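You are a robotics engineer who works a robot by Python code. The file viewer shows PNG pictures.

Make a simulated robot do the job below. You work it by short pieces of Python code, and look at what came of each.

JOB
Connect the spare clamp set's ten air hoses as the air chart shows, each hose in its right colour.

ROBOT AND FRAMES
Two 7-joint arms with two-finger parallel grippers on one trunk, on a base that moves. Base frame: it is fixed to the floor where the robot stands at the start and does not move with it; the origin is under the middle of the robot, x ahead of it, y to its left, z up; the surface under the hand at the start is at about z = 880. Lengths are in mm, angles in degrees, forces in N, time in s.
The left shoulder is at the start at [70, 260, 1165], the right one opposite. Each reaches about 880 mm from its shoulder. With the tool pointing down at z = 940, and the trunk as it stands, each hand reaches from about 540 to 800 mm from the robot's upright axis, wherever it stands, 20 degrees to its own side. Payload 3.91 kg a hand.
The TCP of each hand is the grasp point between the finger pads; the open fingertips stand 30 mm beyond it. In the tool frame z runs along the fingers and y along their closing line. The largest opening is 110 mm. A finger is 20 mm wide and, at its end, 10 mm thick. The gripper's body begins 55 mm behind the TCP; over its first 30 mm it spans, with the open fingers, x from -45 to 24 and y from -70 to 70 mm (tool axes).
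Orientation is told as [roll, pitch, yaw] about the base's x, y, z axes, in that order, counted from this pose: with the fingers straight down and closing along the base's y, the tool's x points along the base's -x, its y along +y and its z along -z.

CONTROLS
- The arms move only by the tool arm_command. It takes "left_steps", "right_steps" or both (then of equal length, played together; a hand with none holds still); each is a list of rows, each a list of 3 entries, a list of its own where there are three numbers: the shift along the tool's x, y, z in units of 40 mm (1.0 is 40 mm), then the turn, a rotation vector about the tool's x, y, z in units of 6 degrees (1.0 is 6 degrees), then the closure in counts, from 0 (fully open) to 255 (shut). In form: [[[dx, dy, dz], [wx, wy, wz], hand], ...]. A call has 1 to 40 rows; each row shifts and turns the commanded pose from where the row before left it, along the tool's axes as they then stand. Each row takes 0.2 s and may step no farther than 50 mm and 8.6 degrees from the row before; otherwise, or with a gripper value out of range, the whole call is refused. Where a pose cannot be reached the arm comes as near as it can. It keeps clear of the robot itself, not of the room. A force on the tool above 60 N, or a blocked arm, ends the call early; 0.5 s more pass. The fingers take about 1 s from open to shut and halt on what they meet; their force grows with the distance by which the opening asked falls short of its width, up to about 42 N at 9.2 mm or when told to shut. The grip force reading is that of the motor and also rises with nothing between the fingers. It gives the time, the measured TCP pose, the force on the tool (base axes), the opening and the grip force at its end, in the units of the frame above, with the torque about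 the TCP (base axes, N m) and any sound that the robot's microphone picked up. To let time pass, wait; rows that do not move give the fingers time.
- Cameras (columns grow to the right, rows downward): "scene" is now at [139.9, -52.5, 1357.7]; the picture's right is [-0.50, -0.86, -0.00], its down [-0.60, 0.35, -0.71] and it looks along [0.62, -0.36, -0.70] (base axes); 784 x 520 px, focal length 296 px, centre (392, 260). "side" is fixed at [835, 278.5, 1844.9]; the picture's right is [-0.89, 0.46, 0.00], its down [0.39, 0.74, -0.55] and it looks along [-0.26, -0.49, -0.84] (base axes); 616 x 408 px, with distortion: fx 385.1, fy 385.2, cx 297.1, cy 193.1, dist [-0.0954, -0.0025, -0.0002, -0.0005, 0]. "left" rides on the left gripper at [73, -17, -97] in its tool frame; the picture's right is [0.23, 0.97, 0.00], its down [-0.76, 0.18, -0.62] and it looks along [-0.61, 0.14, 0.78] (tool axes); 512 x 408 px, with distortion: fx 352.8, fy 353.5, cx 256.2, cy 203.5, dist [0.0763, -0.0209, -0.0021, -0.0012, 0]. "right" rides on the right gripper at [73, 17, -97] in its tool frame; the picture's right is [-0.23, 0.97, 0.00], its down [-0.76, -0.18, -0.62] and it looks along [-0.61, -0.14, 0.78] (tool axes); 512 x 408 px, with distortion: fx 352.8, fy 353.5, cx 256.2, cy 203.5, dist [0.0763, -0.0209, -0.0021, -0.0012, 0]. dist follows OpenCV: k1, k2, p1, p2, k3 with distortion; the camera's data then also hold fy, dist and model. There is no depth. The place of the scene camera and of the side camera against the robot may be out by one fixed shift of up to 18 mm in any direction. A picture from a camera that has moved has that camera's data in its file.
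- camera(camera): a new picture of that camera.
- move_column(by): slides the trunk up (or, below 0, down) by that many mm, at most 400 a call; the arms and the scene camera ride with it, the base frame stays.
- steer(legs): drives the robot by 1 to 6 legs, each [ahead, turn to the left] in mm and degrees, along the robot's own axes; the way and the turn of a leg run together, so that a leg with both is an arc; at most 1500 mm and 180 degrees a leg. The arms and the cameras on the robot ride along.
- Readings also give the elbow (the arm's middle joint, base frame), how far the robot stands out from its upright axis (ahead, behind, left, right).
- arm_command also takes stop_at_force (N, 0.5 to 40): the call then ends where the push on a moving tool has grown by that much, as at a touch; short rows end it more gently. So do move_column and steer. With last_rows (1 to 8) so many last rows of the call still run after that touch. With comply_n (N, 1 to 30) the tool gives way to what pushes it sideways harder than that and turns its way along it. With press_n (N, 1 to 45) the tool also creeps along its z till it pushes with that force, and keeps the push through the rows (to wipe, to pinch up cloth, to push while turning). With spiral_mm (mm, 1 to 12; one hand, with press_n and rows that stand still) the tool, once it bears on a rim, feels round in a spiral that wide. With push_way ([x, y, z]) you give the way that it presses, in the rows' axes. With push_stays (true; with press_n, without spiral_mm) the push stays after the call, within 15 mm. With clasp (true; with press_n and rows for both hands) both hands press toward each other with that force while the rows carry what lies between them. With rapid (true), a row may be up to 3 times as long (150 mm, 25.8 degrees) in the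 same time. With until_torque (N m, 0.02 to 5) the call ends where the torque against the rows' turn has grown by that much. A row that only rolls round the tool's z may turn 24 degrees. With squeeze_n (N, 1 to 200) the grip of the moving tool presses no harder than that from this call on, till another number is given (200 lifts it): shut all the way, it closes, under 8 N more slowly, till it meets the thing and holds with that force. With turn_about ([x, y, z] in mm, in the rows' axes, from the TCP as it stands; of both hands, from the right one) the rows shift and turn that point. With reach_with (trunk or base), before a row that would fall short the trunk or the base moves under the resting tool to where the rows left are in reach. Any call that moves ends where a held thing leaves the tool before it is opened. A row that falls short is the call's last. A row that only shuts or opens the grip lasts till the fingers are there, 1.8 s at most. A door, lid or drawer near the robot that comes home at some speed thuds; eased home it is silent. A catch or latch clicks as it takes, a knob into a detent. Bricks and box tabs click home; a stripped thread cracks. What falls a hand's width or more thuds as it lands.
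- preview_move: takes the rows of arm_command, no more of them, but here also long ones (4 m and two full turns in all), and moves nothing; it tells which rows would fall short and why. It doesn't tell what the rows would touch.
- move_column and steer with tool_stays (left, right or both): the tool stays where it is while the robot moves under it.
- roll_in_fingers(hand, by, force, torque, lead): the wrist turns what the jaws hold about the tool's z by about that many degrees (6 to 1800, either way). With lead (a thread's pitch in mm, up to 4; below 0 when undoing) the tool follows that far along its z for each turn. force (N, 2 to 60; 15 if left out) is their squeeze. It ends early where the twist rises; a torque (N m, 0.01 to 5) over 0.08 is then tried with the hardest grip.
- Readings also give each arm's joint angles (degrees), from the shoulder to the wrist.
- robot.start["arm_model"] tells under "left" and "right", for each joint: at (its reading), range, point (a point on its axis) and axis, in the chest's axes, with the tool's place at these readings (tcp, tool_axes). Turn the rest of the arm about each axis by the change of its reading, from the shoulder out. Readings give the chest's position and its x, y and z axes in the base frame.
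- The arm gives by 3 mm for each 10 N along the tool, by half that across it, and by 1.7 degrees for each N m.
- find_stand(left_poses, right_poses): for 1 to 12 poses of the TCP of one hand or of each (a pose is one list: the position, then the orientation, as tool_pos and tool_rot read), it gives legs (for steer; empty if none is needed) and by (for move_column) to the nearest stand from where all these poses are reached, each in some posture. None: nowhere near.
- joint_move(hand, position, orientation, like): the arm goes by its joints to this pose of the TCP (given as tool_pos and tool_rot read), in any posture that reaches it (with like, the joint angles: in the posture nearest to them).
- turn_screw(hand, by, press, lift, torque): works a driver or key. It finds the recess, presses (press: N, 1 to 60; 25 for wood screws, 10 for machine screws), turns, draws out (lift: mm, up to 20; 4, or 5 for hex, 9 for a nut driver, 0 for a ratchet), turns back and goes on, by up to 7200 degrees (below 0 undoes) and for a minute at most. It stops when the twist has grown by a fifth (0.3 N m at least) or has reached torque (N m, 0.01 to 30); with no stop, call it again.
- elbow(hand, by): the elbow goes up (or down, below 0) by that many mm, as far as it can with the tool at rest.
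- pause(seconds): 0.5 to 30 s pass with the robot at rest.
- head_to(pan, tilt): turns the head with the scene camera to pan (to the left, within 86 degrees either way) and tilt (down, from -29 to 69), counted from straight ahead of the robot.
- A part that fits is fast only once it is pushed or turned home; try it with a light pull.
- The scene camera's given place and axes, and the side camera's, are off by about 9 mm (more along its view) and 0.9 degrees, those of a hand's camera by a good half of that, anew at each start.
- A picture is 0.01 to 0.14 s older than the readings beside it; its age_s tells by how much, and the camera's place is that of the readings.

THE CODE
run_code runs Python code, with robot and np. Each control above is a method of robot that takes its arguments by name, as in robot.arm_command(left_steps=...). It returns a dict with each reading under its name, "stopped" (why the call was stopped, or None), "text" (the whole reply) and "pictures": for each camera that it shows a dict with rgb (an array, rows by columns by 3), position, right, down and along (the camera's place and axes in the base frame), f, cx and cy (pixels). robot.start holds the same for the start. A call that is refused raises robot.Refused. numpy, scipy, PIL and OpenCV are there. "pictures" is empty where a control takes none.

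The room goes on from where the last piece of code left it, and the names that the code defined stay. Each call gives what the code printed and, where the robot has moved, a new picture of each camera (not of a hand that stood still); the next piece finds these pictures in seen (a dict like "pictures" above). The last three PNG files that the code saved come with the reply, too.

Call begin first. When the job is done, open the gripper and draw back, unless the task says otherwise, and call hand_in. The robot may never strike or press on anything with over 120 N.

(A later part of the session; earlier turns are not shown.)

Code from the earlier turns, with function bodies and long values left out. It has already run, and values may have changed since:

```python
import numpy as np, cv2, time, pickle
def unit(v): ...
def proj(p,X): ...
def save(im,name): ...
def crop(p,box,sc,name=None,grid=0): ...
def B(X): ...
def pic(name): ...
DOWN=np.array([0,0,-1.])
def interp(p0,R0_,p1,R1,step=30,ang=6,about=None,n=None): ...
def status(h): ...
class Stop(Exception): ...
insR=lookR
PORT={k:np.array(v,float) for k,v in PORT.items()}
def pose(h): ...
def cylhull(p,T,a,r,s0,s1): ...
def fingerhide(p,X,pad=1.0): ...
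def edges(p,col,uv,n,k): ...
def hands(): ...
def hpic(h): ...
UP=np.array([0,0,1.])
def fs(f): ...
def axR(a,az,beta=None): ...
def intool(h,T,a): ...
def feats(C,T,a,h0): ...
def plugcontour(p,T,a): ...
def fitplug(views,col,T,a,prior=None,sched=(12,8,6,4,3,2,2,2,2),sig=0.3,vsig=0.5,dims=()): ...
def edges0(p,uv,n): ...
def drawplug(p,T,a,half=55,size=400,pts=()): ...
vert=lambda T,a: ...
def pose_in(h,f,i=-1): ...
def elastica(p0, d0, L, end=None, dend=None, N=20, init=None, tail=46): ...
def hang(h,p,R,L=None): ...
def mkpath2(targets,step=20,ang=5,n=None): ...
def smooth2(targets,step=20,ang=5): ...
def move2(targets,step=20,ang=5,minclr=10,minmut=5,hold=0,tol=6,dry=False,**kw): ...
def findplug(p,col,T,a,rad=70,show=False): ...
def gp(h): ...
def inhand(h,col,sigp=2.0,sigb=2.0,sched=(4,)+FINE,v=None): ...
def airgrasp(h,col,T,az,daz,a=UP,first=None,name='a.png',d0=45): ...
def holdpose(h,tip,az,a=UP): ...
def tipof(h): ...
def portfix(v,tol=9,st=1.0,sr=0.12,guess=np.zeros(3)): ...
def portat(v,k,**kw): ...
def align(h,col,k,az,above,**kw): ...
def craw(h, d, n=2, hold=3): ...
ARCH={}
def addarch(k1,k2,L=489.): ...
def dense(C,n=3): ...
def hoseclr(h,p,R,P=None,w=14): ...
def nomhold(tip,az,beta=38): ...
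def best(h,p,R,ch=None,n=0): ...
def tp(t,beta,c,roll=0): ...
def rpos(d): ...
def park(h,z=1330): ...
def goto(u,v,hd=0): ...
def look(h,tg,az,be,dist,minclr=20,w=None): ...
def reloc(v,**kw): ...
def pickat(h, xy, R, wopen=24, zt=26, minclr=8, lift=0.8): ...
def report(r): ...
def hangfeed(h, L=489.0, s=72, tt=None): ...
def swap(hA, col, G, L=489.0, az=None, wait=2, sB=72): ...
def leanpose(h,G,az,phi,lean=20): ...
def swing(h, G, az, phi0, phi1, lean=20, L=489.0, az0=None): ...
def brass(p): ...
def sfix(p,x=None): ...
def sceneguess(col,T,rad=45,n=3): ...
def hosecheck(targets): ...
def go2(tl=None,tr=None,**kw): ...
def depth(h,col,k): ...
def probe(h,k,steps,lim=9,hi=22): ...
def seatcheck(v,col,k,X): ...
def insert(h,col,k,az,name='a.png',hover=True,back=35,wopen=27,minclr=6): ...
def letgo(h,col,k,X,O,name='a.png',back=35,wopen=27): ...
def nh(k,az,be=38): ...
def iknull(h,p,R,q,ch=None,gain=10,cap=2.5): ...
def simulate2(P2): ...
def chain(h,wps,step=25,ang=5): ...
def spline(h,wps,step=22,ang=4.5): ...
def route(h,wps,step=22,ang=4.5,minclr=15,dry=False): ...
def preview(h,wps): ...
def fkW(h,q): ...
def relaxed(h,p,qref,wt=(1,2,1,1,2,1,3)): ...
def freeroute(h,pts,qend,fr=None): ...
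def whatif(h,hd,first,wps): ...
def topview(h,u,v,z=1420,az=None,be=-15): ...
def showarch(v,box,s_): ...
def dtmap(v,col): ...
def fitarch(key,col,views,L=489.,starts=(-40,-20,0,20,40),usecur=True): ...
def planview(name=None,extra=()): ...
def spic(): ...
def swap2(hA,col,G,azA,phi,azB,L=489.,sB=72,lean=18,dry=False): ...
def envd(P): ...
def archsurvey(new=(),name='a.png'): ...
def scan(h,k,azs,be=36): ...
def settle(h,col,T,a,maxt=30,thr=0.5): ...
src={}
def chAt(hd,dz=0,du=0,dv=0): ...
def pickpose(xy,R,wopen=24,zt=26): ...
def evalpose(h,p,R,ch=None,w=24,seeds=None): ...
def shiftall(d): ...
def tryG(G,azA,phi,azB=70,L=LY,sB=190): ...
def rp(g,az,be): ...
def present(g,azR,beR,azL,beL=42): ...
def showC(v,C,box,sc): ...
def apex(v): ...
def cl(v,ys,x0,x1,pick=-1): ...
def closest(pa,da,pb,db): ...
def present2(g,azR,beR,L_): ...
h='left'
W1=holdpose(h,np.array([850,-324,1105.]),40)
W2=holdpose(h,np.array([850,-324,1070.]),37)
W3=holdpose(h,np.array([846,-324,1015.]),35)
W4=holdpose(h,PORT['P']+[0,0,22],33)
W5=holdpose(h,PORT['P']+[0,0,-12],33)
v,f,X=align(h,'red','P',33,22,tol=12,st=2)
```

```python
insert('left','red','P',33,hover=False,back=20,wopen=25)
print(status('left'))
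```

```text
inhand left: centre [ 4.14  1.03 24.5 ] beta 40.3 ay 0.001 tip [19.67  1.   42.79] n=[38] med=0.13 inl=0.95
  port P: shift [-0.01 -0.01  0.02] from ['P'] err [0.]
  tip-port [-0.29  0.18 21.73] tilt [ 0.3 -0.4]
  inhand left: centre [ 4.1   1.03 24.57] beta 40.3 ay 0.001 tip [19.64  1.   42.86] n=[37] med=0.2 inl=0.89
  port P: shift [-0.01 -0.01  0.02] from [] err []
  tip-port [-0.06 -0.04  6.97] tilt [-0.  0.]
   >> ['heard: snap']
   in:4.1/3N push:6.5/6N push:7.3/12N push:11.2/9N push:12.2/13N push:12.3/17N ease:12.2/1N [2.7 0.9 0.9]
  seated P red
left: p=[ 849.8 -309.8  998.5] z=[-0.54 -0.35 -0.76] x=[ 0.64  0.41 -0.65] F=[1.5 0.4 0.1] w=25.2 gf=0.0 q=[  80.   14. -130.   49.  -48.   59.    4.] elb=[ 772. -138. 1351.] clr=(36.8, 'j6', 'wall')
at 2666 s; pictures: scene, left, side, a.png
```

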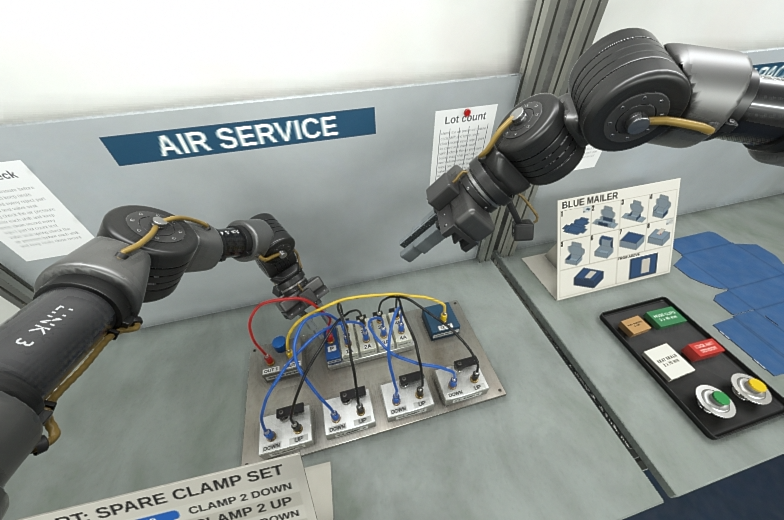

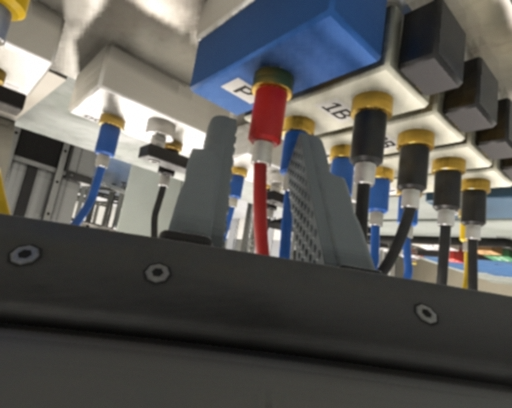

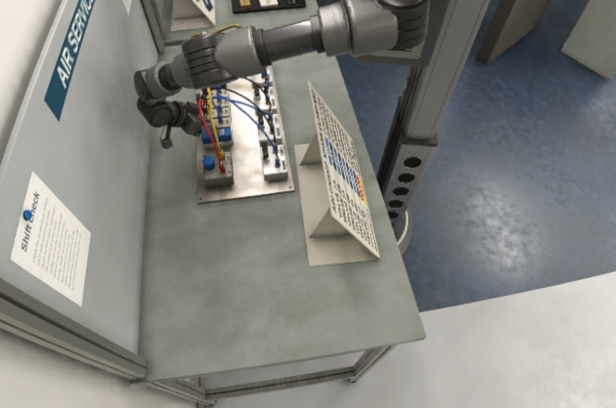

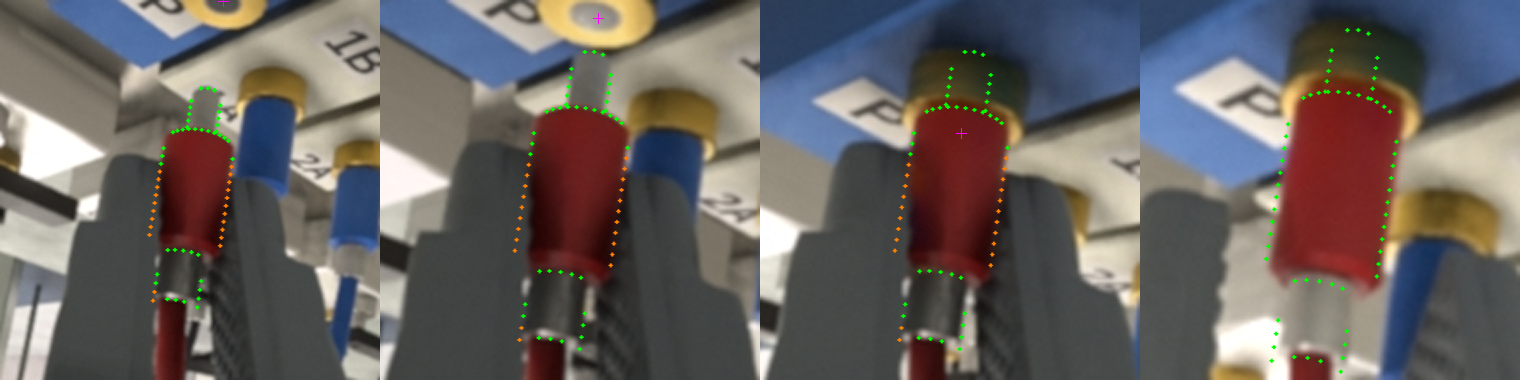

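```python
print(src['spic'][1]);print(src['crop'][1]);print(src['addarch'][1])
vs=spic()
import cv2
from PIL import Image
im=vs['rgb'][255:395,225:385]
Image.fromarray(cv2.resize(im,None,fx=6,fy=6,interpolation=cv2.INTER_CUBIC)).save('a.png')
vd=pic('side'); im=vd['rgb'][60:190,120:260]
Image.fromarray(cv2.resize(im,None,fx=6,fy=6,interpolation=cv2.INTER_CUBIC)).save('b.png')
p,R=pose(h)
from scipy.spatial.transform import Rotation as Ro
def rz(d): return Ro.from_euler('z',d,degrees=True).as_matrix()
def tipP(tp,R): return (np.array(tp,float)-R[:,2]*30,R)
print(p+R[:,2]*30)
Q1=(p-R[:,2]*14,R)
Q2=tipP([852,-310,1005],rz(8)@R)
Q3=tipP([862,-305,1060],rz(16)@R)
Q4=tipP([868,-300,1130],rz(23)@R)
Q5=tipP([868,-295,1220],rz(23)@R)
Q=[Q1,Q2,Q3,Q4,Q5]
for n_,w_ in enumerate(Q):
    try: print(n_,chain(h,Q[:n_+1])['left'])
    except Exception as e: print(n_,'ERR',e)
    print('   ',hoseclr(h,*w_,w=25))
```

```text
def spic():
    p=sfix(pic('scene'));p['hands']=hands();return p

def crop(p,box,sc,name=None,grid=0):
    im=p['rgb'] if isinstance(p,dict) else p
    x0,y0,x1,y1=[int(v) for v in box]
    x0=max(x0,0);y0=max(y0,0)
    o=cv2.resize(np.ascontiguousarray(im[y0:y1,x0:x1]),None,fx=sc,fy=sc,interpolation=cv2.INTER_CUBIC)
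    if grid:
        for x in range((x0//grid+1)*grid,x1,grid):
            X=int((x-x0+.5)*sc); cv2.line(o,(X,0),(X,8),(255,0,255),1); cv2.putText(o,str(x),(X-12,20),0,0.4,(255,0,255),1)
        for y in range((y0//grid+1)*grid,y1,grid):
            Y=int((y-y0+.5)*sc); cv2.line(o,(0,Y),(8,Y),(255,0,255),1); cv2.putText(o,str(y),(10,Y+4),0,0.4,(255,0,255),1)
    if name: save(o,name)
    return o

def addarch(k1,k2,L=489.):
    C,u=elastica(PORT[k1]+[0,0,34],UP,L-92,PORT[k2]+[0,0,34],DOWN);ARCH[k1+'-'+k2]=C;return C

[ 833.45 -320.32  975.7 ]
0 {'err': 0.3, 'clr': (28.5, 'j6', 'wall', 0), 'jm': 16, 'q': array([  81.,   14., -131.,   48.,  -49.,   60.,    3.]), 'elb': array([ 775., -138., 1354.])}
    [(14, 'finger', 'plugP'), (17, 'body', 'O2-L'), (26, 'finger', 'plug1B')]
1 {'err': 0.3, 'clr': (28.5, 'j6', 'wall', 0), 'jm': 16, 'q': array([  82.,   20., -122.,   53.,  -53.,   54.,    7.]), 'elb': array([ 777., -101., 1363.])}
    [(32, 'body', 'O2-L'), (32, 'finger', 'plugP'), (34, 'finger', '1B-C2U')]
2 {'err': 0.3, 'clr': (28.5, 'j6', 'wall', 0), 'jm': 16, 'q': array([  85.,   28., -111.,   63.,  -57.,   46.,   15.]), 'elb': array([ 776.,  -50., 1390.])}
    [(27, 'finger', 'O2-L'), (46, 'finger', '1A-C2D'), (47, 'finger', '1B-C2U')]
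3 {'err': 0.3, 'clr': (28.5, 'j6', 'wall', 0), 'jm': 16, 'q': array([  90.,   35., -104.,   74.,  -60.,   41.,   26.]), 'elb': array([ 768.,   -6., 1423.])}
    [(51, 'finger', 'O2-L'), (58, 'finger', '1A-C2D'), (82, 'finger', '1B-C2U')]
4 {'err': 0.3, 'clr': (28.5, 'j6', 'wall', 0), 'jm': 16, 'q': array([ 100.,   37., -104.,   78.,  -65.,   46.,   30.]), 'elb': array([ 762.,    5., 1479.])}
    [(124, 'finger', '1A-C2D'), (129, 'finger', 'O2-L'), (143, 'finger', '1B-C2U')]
at 2666 s; pictures: a.png, b.png
```

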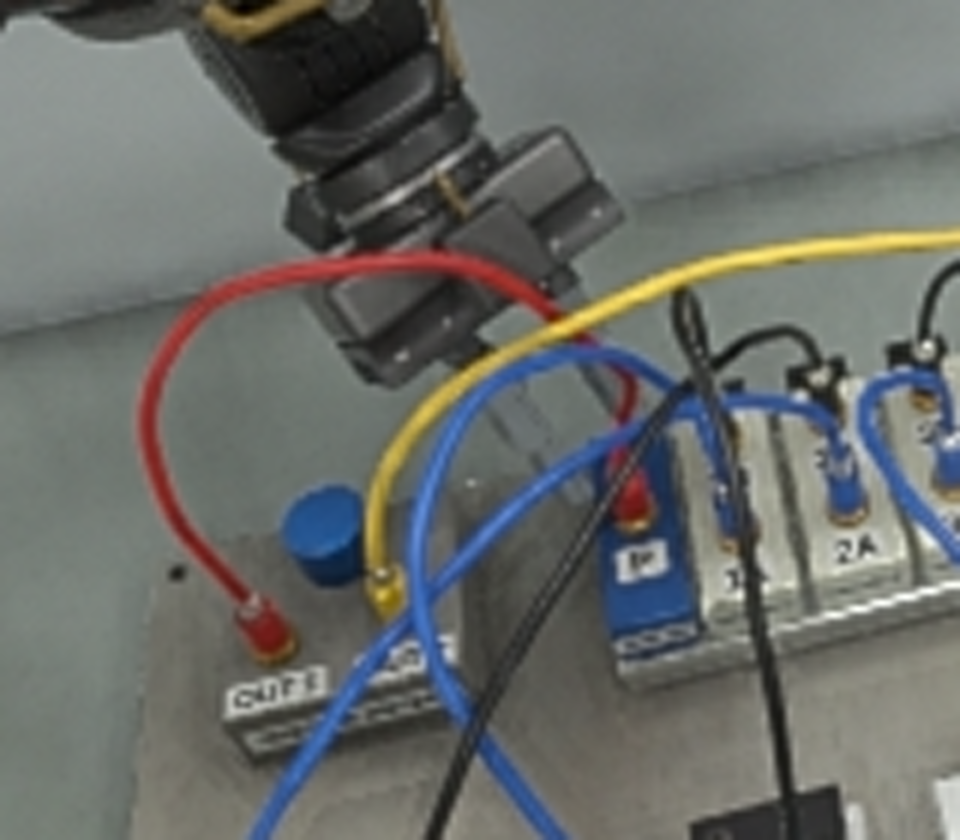

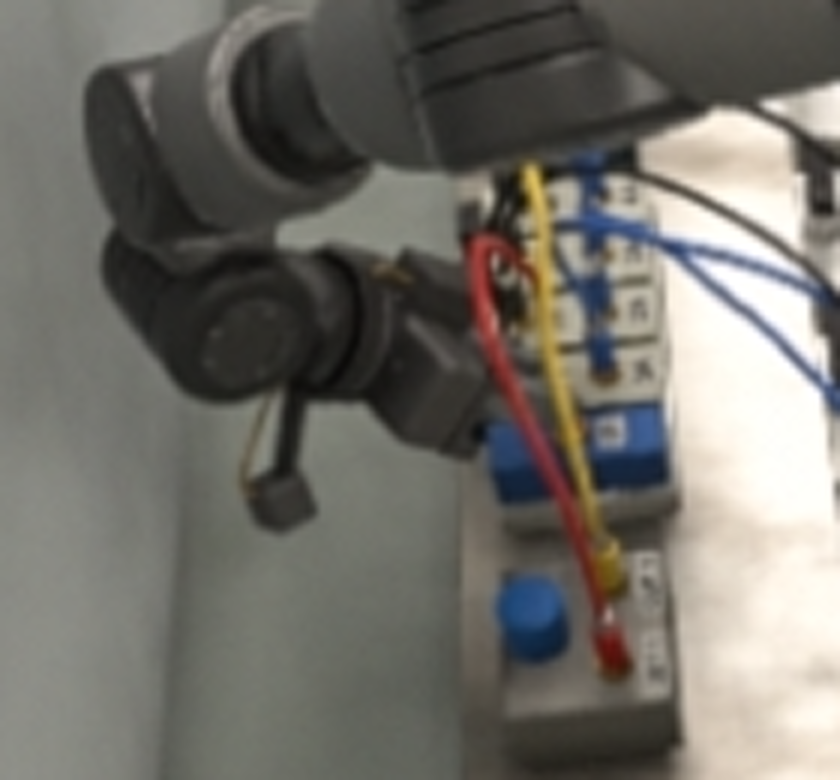

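```python
C=addarch('O1','P');print(np.round(C[np.linspace(0,len(C)-1,9).astype(int)]).tolist())
for n_,w_ in enumerate(Q): print(n_,hoseclr(h,*w_,w=25),hoseclr(h,*w_,w=6)[0])
route(h,[Q1,Q2],step=5,ang=1.5,minclr=12)
print(status(h))
vs=spic();im=vs['rgb'].copy()
for P_ in dense(C)[::6]:
    x,y=proj(vs,P_)[:2] if np.ndim(proj(vs,P_))==1 else proj(vs,P_)[0][:2]
    im[int(round(y)),int(round(x))]=(0,255,0)
crop(im,(225,255,385,395),6,'a.png');
```

```text
[[814.0, -176.0, 977.0], [814.0, -174.0, 1017.0], [814.0, -179.0, 1076.0], [816.0, -196.0, 1112.0], [821.0, -247.0, 1138.0], [825.0, -285.0, 1128.0], [829.0, -320.0, 1082.0], [829.0, -327.0, 1043.0], [829.0, -326.0, 983.0]]
0 [(14, 'finger', 'plugP'), (15, 'finger', 'O1-P'), (17, 'body', 'O2-L')] (10, 'finger', 'plugP')
1 [(21, 'body', 'O1-P'), (32, 'body', 'O2-L'), (32, 'finger', 'plugP')] (21, 'body', 'O1-P')
2 [(12, 'body', 'O1-P'), (27, 'finger', 'O2-L'), (46, 'finger', '1A-C2D')] (12, 'body', 'O1-P')
3 [(21, 'finger', 'O1-P'), (51, 'finger', 'O2-L'), (58, 'finger', '1A-C2D')] (29, 'finger', 'O1-P')
4 [(86, 'finger', 'O1-P'), (124, 'finger', '1A-C2D'), (129, 'finger', 'O2-L')] (90, 'finger', 'O1-P')
left: p=[ 866.6 -297.2 1027.8] z=[-0.49 -0.42 -0.76] x=[ 0.58  0.5  -0.65] F=[-0.3  0.4 -0.7] w=25.2 gf=0.0 q=[  83.   20. -125.   55.  -47.   55.   11.] elb=[ 779.  -99. 1370.] clr=(29.7, 'j6', 'wall')
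at 2669 s; pictures: scene, left, side, a.png
```

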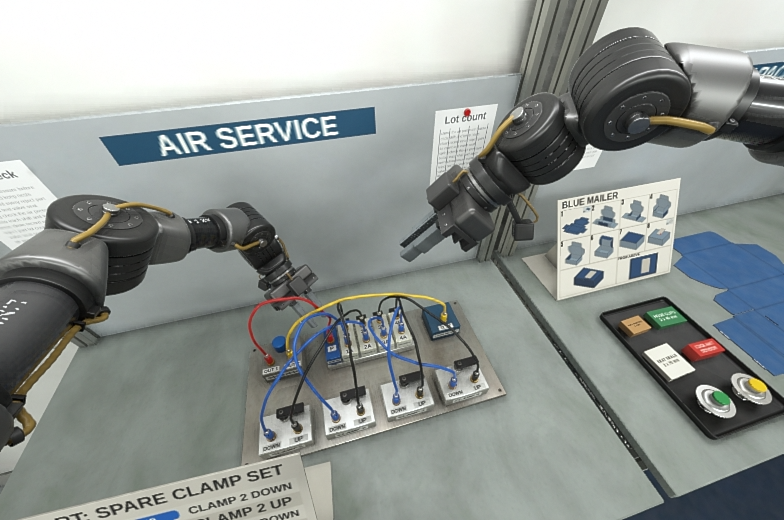

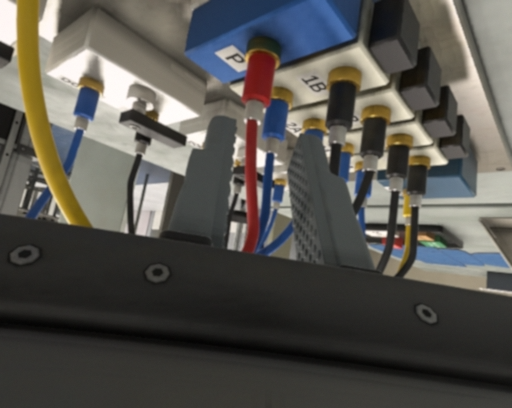

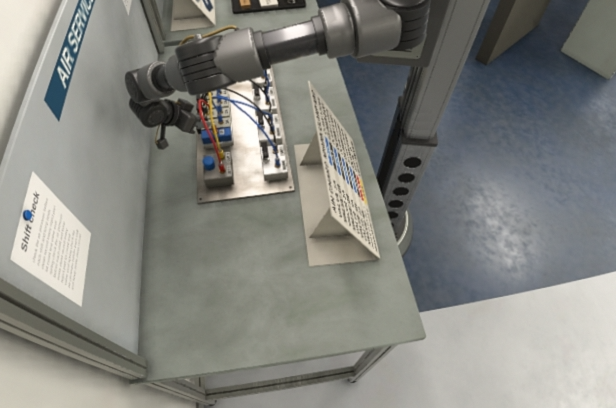

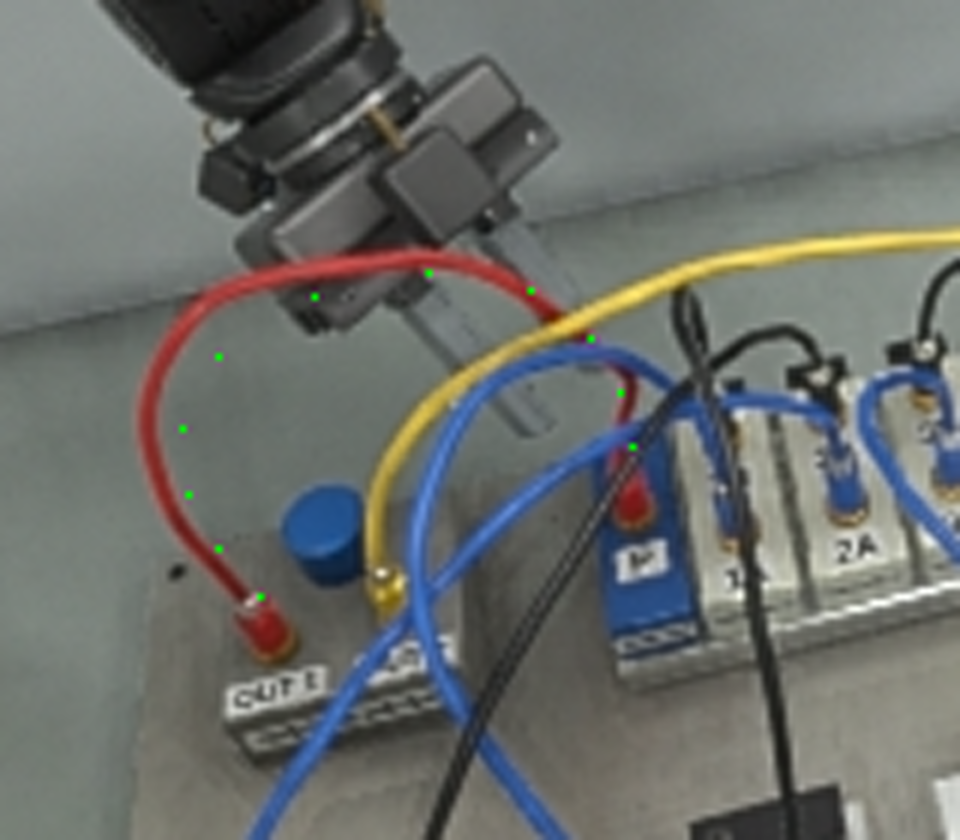

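```python
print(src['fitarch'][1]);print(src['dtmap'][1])
vd=pic('side');vs=spic()
crop(vd,(150,70,260,190),7,'b.png',grid=10);
for nm,vv in (('side',vd),):
    print(np.round(proj(vv,np.array([PORT['O1']+[0,0,10],PORT['O2']+[0,0,10],PORT['P']+[0,0,10]])),1))
```

```text
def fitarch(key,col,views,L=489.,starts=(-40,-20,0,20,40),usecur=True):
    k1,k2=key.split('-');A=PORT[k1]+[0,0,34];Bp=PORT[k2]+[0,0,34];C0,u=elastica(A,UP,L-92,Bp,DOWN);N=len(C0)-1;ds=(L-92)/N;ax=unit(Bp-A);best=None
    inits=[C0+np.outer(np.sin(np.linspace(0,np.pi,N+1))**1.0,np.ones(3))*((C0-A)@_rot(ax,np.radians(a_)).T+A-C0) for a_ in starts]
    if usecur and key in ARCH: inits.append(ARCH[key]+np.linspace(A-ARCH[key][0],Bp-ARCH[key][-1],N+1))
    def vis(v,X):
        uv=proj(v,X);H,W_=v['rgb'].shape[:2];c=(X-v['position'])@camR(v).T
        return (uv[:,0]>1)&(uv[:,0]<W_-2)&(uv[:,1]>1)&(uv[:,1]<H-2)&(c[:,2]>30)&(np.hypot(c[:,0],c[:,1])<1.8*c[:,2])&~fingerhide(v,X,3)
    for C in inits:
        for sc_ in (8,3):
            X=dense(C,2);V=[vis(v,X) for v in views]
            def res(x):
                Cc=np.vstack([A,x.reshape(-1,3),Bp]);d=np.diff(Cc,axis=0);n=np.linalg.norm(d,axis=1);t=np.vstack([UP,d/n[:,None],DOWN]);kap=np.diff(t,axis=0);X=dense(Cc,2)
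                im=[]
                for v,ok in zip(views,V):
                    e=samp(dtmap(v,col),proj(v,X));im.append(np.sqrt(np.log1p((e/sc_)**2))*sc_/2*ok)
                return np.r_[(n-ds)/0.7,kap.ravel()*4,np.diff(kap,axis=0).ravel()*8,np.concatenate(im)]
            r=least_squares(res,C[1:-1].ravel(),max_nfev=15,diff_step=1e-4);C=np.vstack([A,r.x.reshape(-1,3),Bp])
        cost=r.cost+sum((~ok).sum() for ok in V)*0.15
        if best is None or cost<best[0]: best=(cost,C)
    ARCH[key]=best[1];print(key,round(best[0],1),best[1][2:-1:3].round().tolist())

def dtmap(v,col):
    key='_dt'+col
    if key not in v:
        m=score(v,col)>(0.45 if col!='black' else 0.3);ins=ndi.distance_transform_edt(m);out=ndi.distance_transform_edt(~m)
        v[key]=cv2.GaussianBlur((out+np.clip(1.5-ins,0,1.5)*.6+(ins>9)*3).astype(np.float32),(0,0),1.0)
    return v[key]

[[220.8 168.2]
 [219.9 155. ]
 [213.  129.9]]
at 2669 s; pictures: b.png
```

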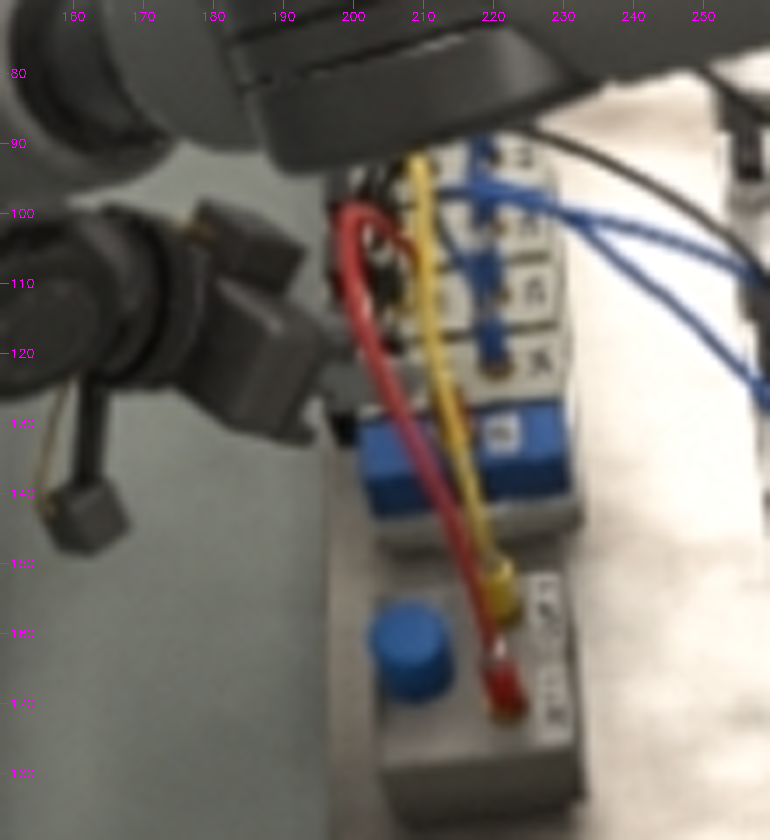

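```python
vd2=dict(vd);vd2['cx']=vd['cx']+1.2;vd2['hands']=hands()
def trace(v,pts): return np.array(pts,float)
# hand-picked red centre line in the scene and side pictures
sp=np.array([[255,610],[200,545],[160,480],[150,410],[175,335],[230,285],[320,265],[420,258],[490,275],[550,315],[600,345],[628,385],[622,440]])/6+[225,255]-0.5
dp=np.array([[495,645],[478,575],[445,495],[405,410],[372,335],[352,270],[352,215],[375,212],[395,235],[415,255]])/7+[150,70]-0.5
from scipy.optimize import least_squares
def pd(P2,Q2):
    a=Q2[:-1];b=Q2[1:];d=b-a;t=np.clip(((P2[:,None]-a)*d).sum(2)/(d*d).sum(1),0,1);return np.linalg.norm(P2[:,None]-a-t[...,None]*d,axis=2).min(1)
C0=ARCH['O1-P'].copy();A_,B_=C0[0],C0[-1]
def res(x):
    Cc=np.vstack([A_,x.reshape(-1,3),B_]);d=np.diff(Cc,axis=0);n=np.linalg.norm(d,axis=1);t=np.vstack([UP,d/n[:,None],DOWN]);kap=np.diff(t,axis=0)
    return np.r_[(n-n.mean())/1.0,kap.ravel()*2,np.diff(kap,axis=0).ravel()*4,pd(sp[1:-1],proj(vs,Cc))/0.7,pd(dp[1:],proj(vd2,Cc))/0.7]
r=least_squares(res,C0[1:-1].ravel());C=np.vstack([A_,r.x.reshape(-1,3),B_]);print(r.cost,np.linalg.norm(np.diff(C,axis=0),axis=1).sum());print(C.round().tolist())
ARCH['O1-P']=C
p,R=pose(h);print(hoseclr(h,p,R,w=25))
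for dz_az in (0,8,15,23):
  for (u,vv) in ((862,-305),(862,-325),(872,-305),(872,-325),(880,-315)):
    Rr=rz(dz_az)@R;o=[hoseclr(h,*tipP([u,vv,z],Rr),w=10)[0][0] for z in (1030,1055,1080,1105,1130,1155)]
    try: c=chain(h,[tipP([u,vv,1040],Rr),tipP([u,vv,1180],Rr)])['left']['clr'][0]
    except Exception as e: c=str(e)[:40]
    print(dz_az,u,vv,o,c)
```

```text
8.473958363577689 407.6511540104435
[[814.0, -176.0, 977.0], [813.0, -173.0, 998.0], [812.0, -170.0, 1018.0], [812.0, -168.0, 1038.0], [813.0, -168.0, 1058.0], [816.0, -170.0, 1078.0], [820.0, -176.0, 1098.0], [825.0, -184.0, 1115.0], [831.0, -198.0, 1129.0], [836.0, -217.0, 1136.0], [838.0, -237.0, 1136.0], [838.0, -258.0, 1133.0], [838.0, -277.0, 1127.0], [835.0, -293.0, 1115.0], [832.0, -306.0, 1099.0], [830.0, -316.0, 1082.0], [828.0, -325.0, 1064.0], [828.0, -331.0, 1044.0], [828.0, -331.0, 1024.0], [829.0, -328.0, 1003.0], [829.0, -326.0, 983.0]]
[(8, 'body', 'O1-P'), (32, 'body', 'O2-L'), (32, 'finger', 'plugP')]
0 862 -305 [1, 4, 21, 14, 18, 33] 19.1
0 862 -325 [-1, 5, 18, 19, 28, 44] 19.1
0 872 -305 [10, 12, 29, 24, 26, 39] 9.1
0 872 -325 [9, 13, 28, 28, 35, 49] 9.1
0 880 -315 [17, 19, 35, 33, 37, 48] 1.1
8 862 -305 [-6, -2, 15, 13, 17, 33] 31.0
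8 862 -325 [-8, 0, 13, 18, 27, 43] 31.0
8 872 -305 [2, 4, 24, 22, 25, 38] 23.1
8 872 -325 [0, 5, 22, 27, 34, 48] 23.1
8 880 -315 [8, 11, 29, 32, 36, 48] 15.1
15 862 -305 [-8, -3, 5, 11, 16, 32] 34.5
15 862 -325 [-11, 0, 3, 17, 27, 43] 34.5
15 872 -305 [-5, -1, 13, 21, 24, 38] 31.2
15 872 -325 [-8, 1, 11, 26, 33, 48] 31.2
15 880 -315 [0, 5, 20, 31, 35, 47] 28.4
23 862 -305 [-11, -4, -5, 10, 16, 32] 35.2
23 862 -325 [-9, -6, -6, 16, 26, 43] 35.2
23 872 -305 [-9, -3, 2, 20, 23, 37] 33.2
23 872 -325 [-12, 1, 0, 21, 33, 47] 33.2
23 880 -315 [-7, 0, 8, 25, 34, 47] 31.6
at 2669 s; pictures: none, as the robot has not moved
```

```python
Q=[tipP([866,-306,1012],rz(2)@R),tipP([869,-305,1035],rz(3)@R),tipP([870,-305,1065],rz(4)@R),tipP([871,-305,1100],rz(10)@R),tipP([870,-305,1150],rz(16)@R),tipP([865,-300,1230],rz(16)@R)]
print(chain(h,Q)['left'],[hoseclr(h,*w_,w=25)[0] for w_ in Q])
route(h,Q[:3],step=5,ang=1.5,minclr=12);print(status(h))
route(h,Q[3:],step=9,ang=2,minclr=12);print(status(h))
crop(spic(),(225,255,485,465),4,'a.png');
```

```text
{'err': 0.3, 'clr': (17.1, 'j6', 'wall', 1), 'jm': 21, 'q': array([ 101.,   37., -104.,   80.,  -63.,   46.,   34.]), 'elb': array([ 760.,    9., 1486.])} [(13, 'body', 'O1-P'), (2, 'body', 'O1-P'), (13, 'body', 'O1-P'), (17, 'finger', 'O1-P'), (28, 'finger', 'O1-P'), (97, 'finger', 'O1-P')]
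left: p=[ 883.9 -291.5 1087.7] z=[-0.46 -0.46 -0.76] x=[ 0.54  0.54 -0.65] F=[ 0.2 -0.3 -0.7] w=25.2 gf=0.0 q=[  89.   23. -122.   59.  -52.   55.   14.] elb=[ 782.  -79. 1408.] clr=(16.9, 'j6', 'wall')
left: p=[ 875.5 -283.5 1253. ] z=[-0.35 -0.54 -0.76] x=[ 0.42  0.64 -0.65] F=[-0.2  0.7  0.1] w=25.2 gf=0.0 q=[ 102.   37. -106.   81.  -61.   46.   35.] elb=[ 762.   11. 1490.] clr=(48.0, 'j6', 'wall')
at 2680 s; pictures: scene, left, side, a.png
```

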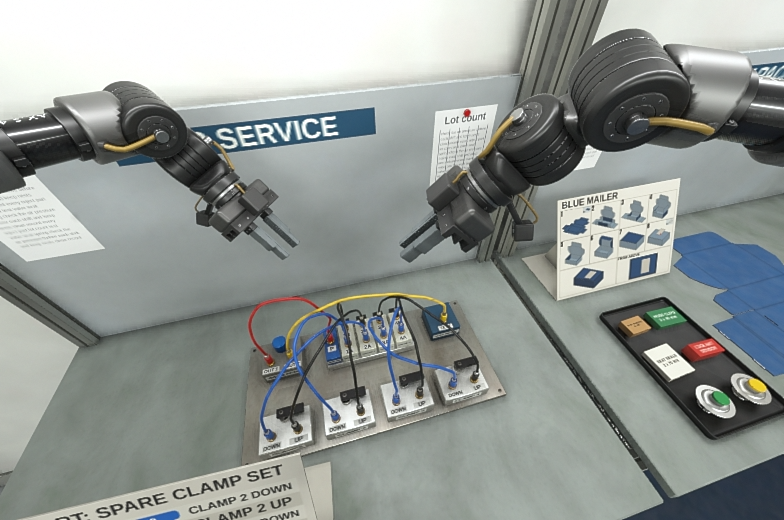

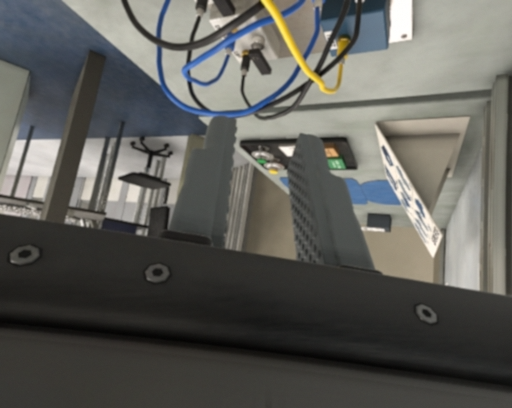

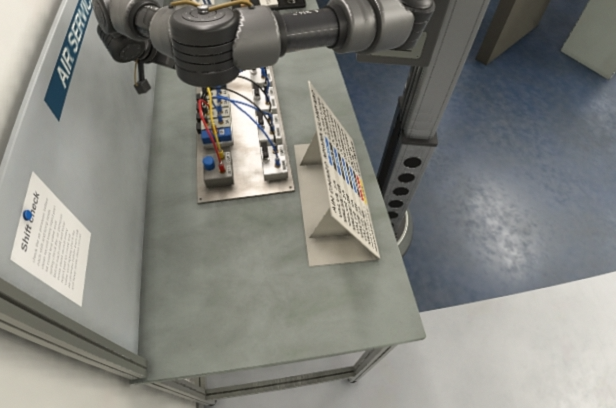

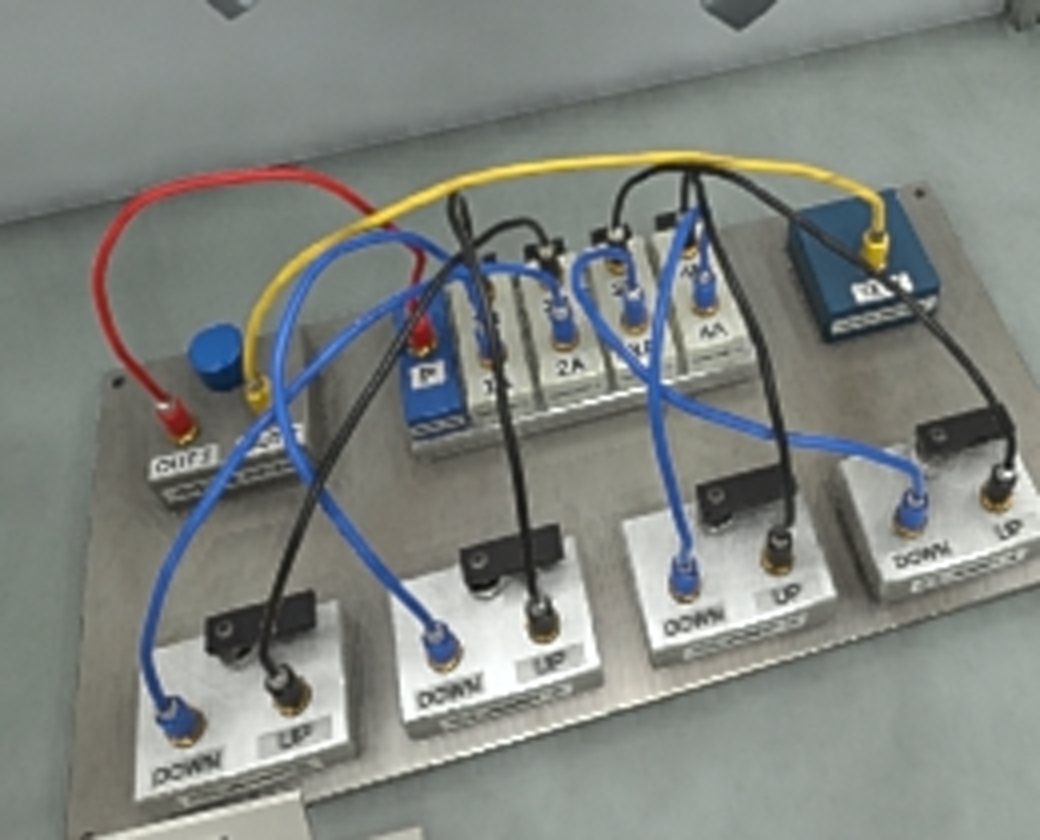

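```python
CAMT={'left':(np.array([73,-17,-97.]),np.array([[0.23,0.97,0],[-0.76,0.18,-0.62],[-0.61,0.14,0.78]])),'right':(np.array([73,17,-97.]),np.array([[-0.23,0.97,0],[-0.76,-0.18,-0.62],[-0.61,-0.14,0.78]]))}
def campose(h,tg,az,be,dist,row=65,col=256):
    R=insR(az,be);c,M=CAMT[h];d=unit(M.T@np.array([(col-256)/353,(row-203)/353,1]));return np.array(tg,float)-R@(c+d*dist),R
print(insR(33,40).round(2))
cands=[('left',(PORT['C1D']+PORT['C1U'])/2+[0,0,8],75,55,230),('left',(PORT['C1D']+PORT['C1U'])/2+[0,0,8],60,50,230),
('left',(PORT['O1']+PORT['O2'])/2+[0,0,8],110,55,230),('left',(PORT['O1']+PORT['O2'])/2+[0,0,8],70,55,230),
('right',(PORT['C4D']+PORT['C4U'])/2+[0,0,8],-130,55,230),('right',(PORT['C3D']+PORT['C3U'])/2+[0,0,8],-150,55,230),('right',(PORT['C2D']+PORT['C2U'])/2+[0,0,8],-140,55,260),
('right',PORT['L']+[0,0,8],-90,55,220),('right',PORT['4A']+[20,20,8],-55,50,240)]
for h_,tg,az,be,ds in cands:
    p_,R_=campose(h_,tg,az,be,ds)
    try: c=chain(h_,[(np.r_[p_[:2],1260],R_),(p_,R_)])
    except Exception as e: c=str(e)[:90]
    print(h_,tg.round(),az,be,p_.round(),hoseclr(h_,p_,R_,w=25)[0],c if isinstance(c,str) else (c[h_]['err'],c[h_]['clr'],c[h_]['jm'],c['mut']))
```

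```text
[[ 0.64  0.54 -0.54]
 [ 0.42 -0.84 -0.35]
 [-0.64  0.   -0.77]]
left [ 651. -205.  941.] 75 55 [ 678. -112. 1016.] (43, 'finger', '2A-C1D') (0, (52.5, 'body', 'chart', 17), 15, (233.7, 'finger', 'finger', 0))
left [ 651. -205.  941.] 60 50 [ 698. -128. 1024.] (37, 'finger', '2A-C1D') (0, (63.4, 'j6', 'wall', 0), 22, (233.4, 'finger', 'finger', 0))
left [ 814. -201.  952.] 110 55 [ 783. -109. 1027.] (40, 'finger', 'O1-P') (0, (61.9, 'j6', 'wall', 0), 16, (237.9, 'finger', 'finger', 0))
left [ 814. -201.  952.] 70 55 [ 849. -110. 1027.] (40, 'finger', 'O1-P') (0, (50.6, 'j6', 'wall', 0), 24, (246.0, 'finger', 'finger', 0))
right [ 650. -608.  940.] -130 55 [ 589. -684. 1015.] (55, 'finger', '3B-C4U') (0, (110.2, 'cam', 'table', 19), 2, (250.6, 'finger', 'finger', 0))
right [ 650. -474.  941.] -150 55 [ 567. -524. 1016.] (52, 'finger', '3A-C4D') (215.8, (110.4, 'cam', 'table', 19), 1, (238.9, 'finger', 'finger', 0))
right [ 651. -339.  941.] -140 55 [ 555. -420. 1025.] (56, 'finger', '4A-C3D') (385.3, (94.4, 'body', 'chart', 17), 1, (231.4, 'finger', 'finger', 0))
right [ 813. -622.  950.] -90 55 [ 816. -710. 1022.] (66, 'finger', 'plugL') (0.1, (78.7, 'j6', 'mailer', 19), 28, (240.1, 'finger', 'finger', 0))
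right [ 829. -484.  958.] -55 50 [ 887. -565. 1046.] (37, 'finger', 'O2-L') (54.0, (28.6, 'j6', 'wall', 9), 1, (209.0, 'finger', 'finger', 5))
at 2680 s; pictures: none, as the robot has not moved
```

```python
def pathclr(h,wps,w=25):
    cur=pose(h);m=(999,)
    for w_ in wps:
        for q in interp(*cur,*w_,15,4): m=min(m,hoseclr(h,*q,w=w)[0])
        cur=w_
    return m
def visit(h,wps,w=25,mh=20,step=18):
    m=pathclr(h,wps,w);c=chain(h,wps);print('  hose',m,'env',c[h]['clr'],'err',c[h]['err'],'jm',c[h]['jm'],'mut',c['mut'])
    if m[0]<mh or c[h]['err']>3: raise Stop('path')
    route(h,wps,step=step,ang=4,minclr=20);robot.pause(seconds=0.5);return hpic(h)
def tile(v,k,half=30,sz=300):
    P0=PORT[k]+[0,0,8];uv=proj(v,P0[None])[0];s=353/((P0-v['position'])@v['along']);r=half*s
    up=proj(v,(P0+[0,0,10])[None])[0]-uv;ang=np.degrees(np.arctan2(up[0],-up[1]))
    M=cv2.getRotationMatrix2D((float(uv[0]),float(uv[1])),ang,sz/2/r);M[:,2]+=np.array([sz/2,sz/2])-uv
    o=cv2.warpAffine(v['rgb'],M,(sz,sz),flags=cv2.INTER_CUBIC);cv2.putText(o,k,(4,22),0,0.7,(255,0,255),2);return o
FV={}
h='left'
p_,R_=campose(h,(PORT['O1']+PORT['O2'])/2+[0,0,8],55,55,220)
FV['O']=visit(h,[(np.array([p_[0],p_[1]+15,1250]),R_),(p_+[0,15,60],R_),(p_,R_)])
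p2,R2=campose(h,(PORT['C1D']+PORT['C1U'])/2+[0,0,8],62,55,215)
FV['C1']=visit(h,[(p_+[-20,25,0],R_),(p2+[20,20,10],R2),(p2,R2)])
save(np.hstack([tile(FV['O'],'O1'),tile(FV['O'],'O2'),tile(FV['C1'],'C1D'),tile(FV['C1'],'C1U')]),'a.png')
save(np.hstack([FV['O']['rgb'][::-1,::-1],FV['C1']['rgb'][::-1,::-1]]),'b.png')
```

```text
hose (35, 'finger', 'O1-P') env (33.7, 'j6', 'wall', 6) err 0.1 jm 18 mut (248.6, 'finger', 'finger', 0)
  hose (27, 'finger', 'O1-P') env (44.0, 'j6', 'wall', 0) err 0 jm 22 mut (388.7, 'upper', 'body', 0)
at 2693 s; pictures: scene, left, side, a.png, b.png
```

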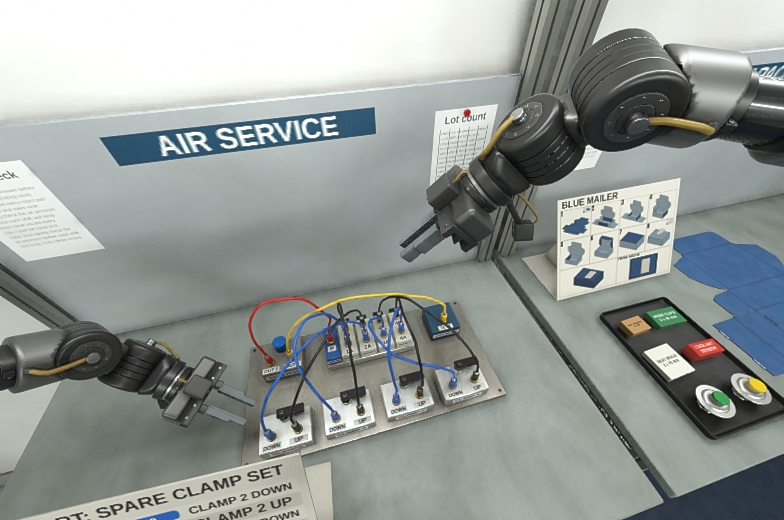

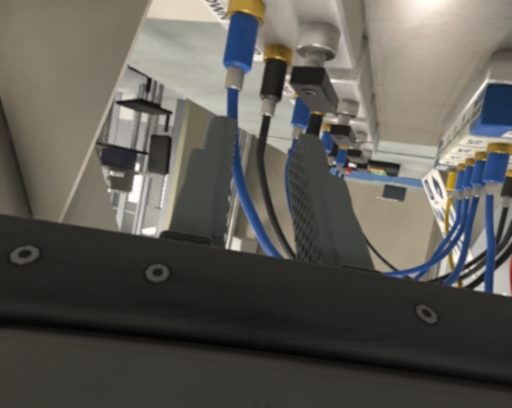

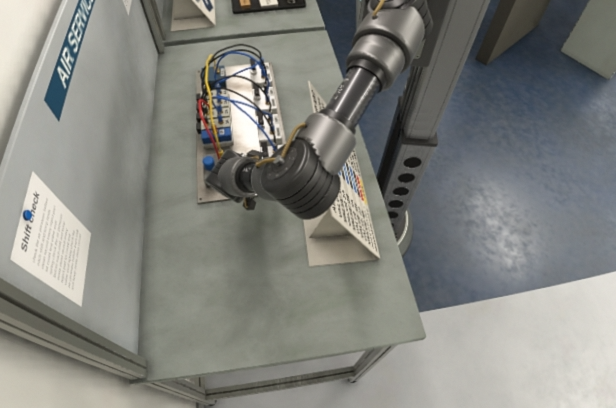

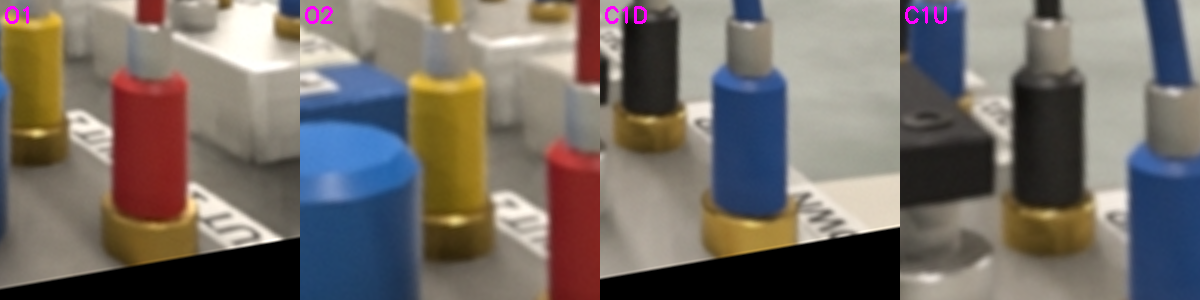

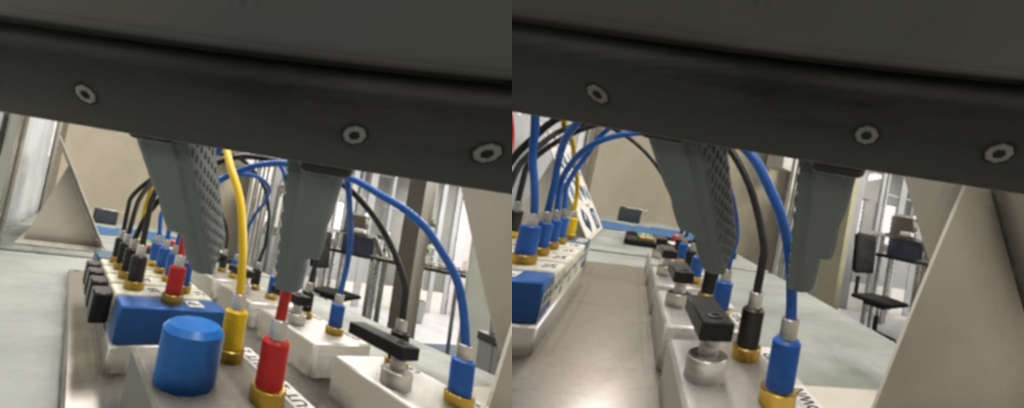

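```python
p,R=pose('left')
visit('left',[(p+[10,30,40],R),(np.array([740,-60,1300.]),insR(60,42))])
def trial(h_,tg,az,be,ds,via=1250):
    p_,R_=campose(h_,tg,az,be,ds);wps=[(np.r_[p_[:2],via],R_),(p_,R_)]
    try: c=chain(h_,wps)
    except Exception as e: c=str(e)[:90]
    print(h_,tg.round(),az,be,ds,p_.round(),pathclr(h_,wps),c if isinstance(c,str) else (c[h_]['err'],c[h_]['clr'],c[h_]['jm'],c['mut'][0]));return wps
m=lambda *k:np.mean([PORT[x] for x in k],0)+[0,0,8]
for az,be in ((-120,50),(-115,55),(-125,45)): trial('right',m('C4D','C4U'),az,be,215)
for az,be in ((-125,45),(-130,40),(-120,45),(-135,35)): trial('right',m('C3D','C3U'),az,be,225)
for az,be in ((-125,40),(-130,35),(-120,35)): trial('right',m('C2D','C2U'),az,be,260)
for az,be in ((-65,45),(-70,50),(-60,40),(-115,45)): trial('right',m('4A','4B','3A','3B'),az,be,235)
```

```text
hose (37, 'finger', '2A-C1D') env (90.6, 'body', 'chart', 3) err 0 jm 4 mut (385.0, 'finger', 'finger', 11)
right [ 650. -608.  940.] -120 50 215 [ 615. -675. 1018.] (35, 'finger', '3B-C4U') (0, (97.4, 'body', 'levers', 18), 9, 407.7)
right [ 650. -608.  940.] -115 55 215 [ 618. -684. 1011.] (37, 'finger', '3B-C4U') (0, (92.1, 'body', 'levers', 19), 14, 406.5)
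right [ 650. -608.  940.] -125 45 215 [ 613. -666. 1024.] (33, 'finger', '3B-C4U') (0, (103.1, 'body', 'levers', 18), 5, 406.7)
right [ 650. -474.  941.] -125 45 225 [ 608. -539. 1029.] (8, 'finger', '3A-C4D') (20.0, (95.9, 'body', 'levers', 14), 1, 395.2)
right [ 650. -474.  941.] -130 40 225 [ 607. -529. 1036.] (10, 'finger', '3A-C4D') (24.8, (108.1, 'body', 'levers', 14), 1, 393.7)
right [ 650. -474.  941.] -120 45 225 [ 613. -543. 1029.] (2, 'finger', '3A-C4D') (6.5, (91.4, 'body', 'levers', 14), 1, 395.8)
right [ 650. -474.  941.] -135 35 225 [ 609. -519. 1041.] (11, 'finger', '3A-C4D') (23.0, (118.4, 'body', 'levers', 15), 1, 391.4)
right [ 651. -339.  941.] -125 40 260 [ 594. -421. 1054.] (24, 'finger', '4A-C3D') (15.1, (94.4, 'body', 'chart', 13), 1, 325.5)
right [ 651. -339.  941.] -130 35 260 [ 593. -408. 1063.] (31, 'finger', '4A-C3D') (5.9, (70.9, 'body', 'chart', 15), 1, 304.9)
right [ 651. -339.  941.] -120 35 260 [ 606. -416. 1063.] (17, 'finger', '4A-C3D') (0, (89.2, 'body', 'chart', 14), 2, 324.0)
right [ 832. -481.  958.] -65 45 235 [ 870. -559. 1051.] (18, 'finger', 'O2-L') (6.2, (62.1, 'j6', 'wall', 7), 2, 394.4)
right [ 832. -481.  958.] -70 50 235 [ 866. -569. 1043.] (15, 'finger', 'O2-L') (5.8, (73.3, 'j6', 'wall', 7), 8, 395.5)
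right [ 832. -481.  958.] -60 40 235 [ 873. -548. 1059.] (20, 'finger', 'O2-L') (14.7, (55.4, 'j6', 'wall', 8), 1, 392.7)
right [ 832. -481.  958.] -115 45 235 [ 797. -561. 1051.] (-9, 'finger', 'O2-L') (0, (85.4, 'cam', 'levers', 13), 30, 396.1)
at 2699 s; pictures: scene, left, side
```

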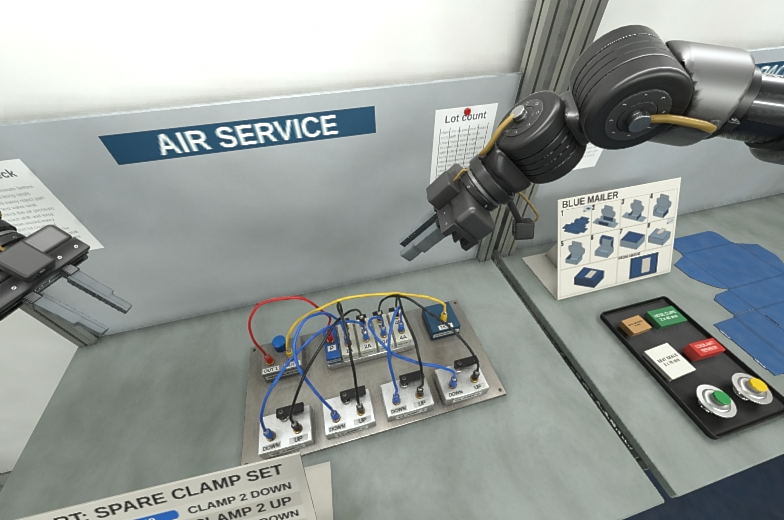

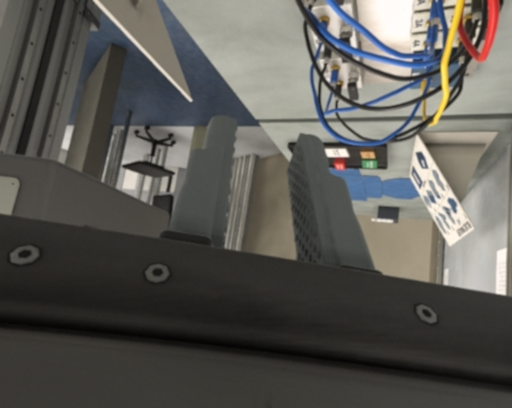

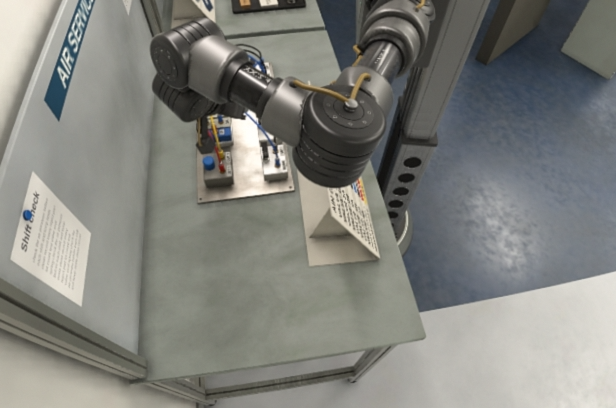

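```python
h='right'
pL,RL=campose(h,PORT['L']+[0,0,8],-72,55,215,row=75)
FV['L']=visit(h,[(np.array([pL[0],pL[1]-10,1230.]),RL),(pL,RL)],w=15)
p4,R4=campose(h,m('C4D','C4U'),-116,55,220,row=75)
FV['C4']=visit(h,[(pL+[-30,-30,20],RL),(p4+[40,-40,20],insR(-105,55)),(p4,R4)],w=15)
save(np.hstack([tile(FV['L'],'L'),tile(FV['C4'],'C4D'),tile(FV['C4'],'C4U'),tile(FV['C4'],'C3U')]),'a.png')
save(np.hstack([FV['L']['rgb'][::-1,::-1],FV['C4']['rgb'][::-1,::-1]]),'b.png')
def inview(h,p,R,X):
    c,M=CAMT[h];q=(M@(R.T@(X-p)-c));return np.round([256+353*q[0]/q[2],203+353*q[1]/q[2],q[2]])
for tp,az,be in (((585,-580,1010),-112,52),((585,-560,1015),-110,48),((590,-470,1020),-105,45),((590,-450,1025),-105,40),((585,-440,1030),-110,38)):
    R_=insR(az,be);wps=[(np.array([tp[0]-5,-660,1020.]),insR(-113,53)),(np.array(tp,float),R_)]
    c=chain(h,wps);print(tp,az,be,pathclr(h,wps,15),c[h]['err'],c[h]['clr'],c[h]['jm'],[(k,inview(h,np.array(tp,float),R_,PORT[k]).tolist()) for k in ('C3U','C3D','C2U','C2D')])
```

```text
hose (59, 'finger', 'plugL') env (59.7, 'j6', 'postR', 10) err 36.1 jm 7 mut (406.2, 'finger', 'finger', 0)
Traceback (most recent call last):
  File "code213", line 3, in <module>
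    FV['L']=visit(h,[(np.array([pL[0],pL[1]-10,1230.]),RL),(pL,RL)],w=15)
            ~~~~~^^^^^^^^^^^^^^^^^^^^^^^^^^^^^^^^^^^^^^^^^^^^^^^^^^^^^^^^
  File "code211", line 9, in visit
    if m[0]<mh or c[h]['err']>3: raise Stop('path')
                                 ^^^^^^^^^^^^^^^^^^
Stop: path
at 2699 s; pictures: none, as the robot has not moved
```

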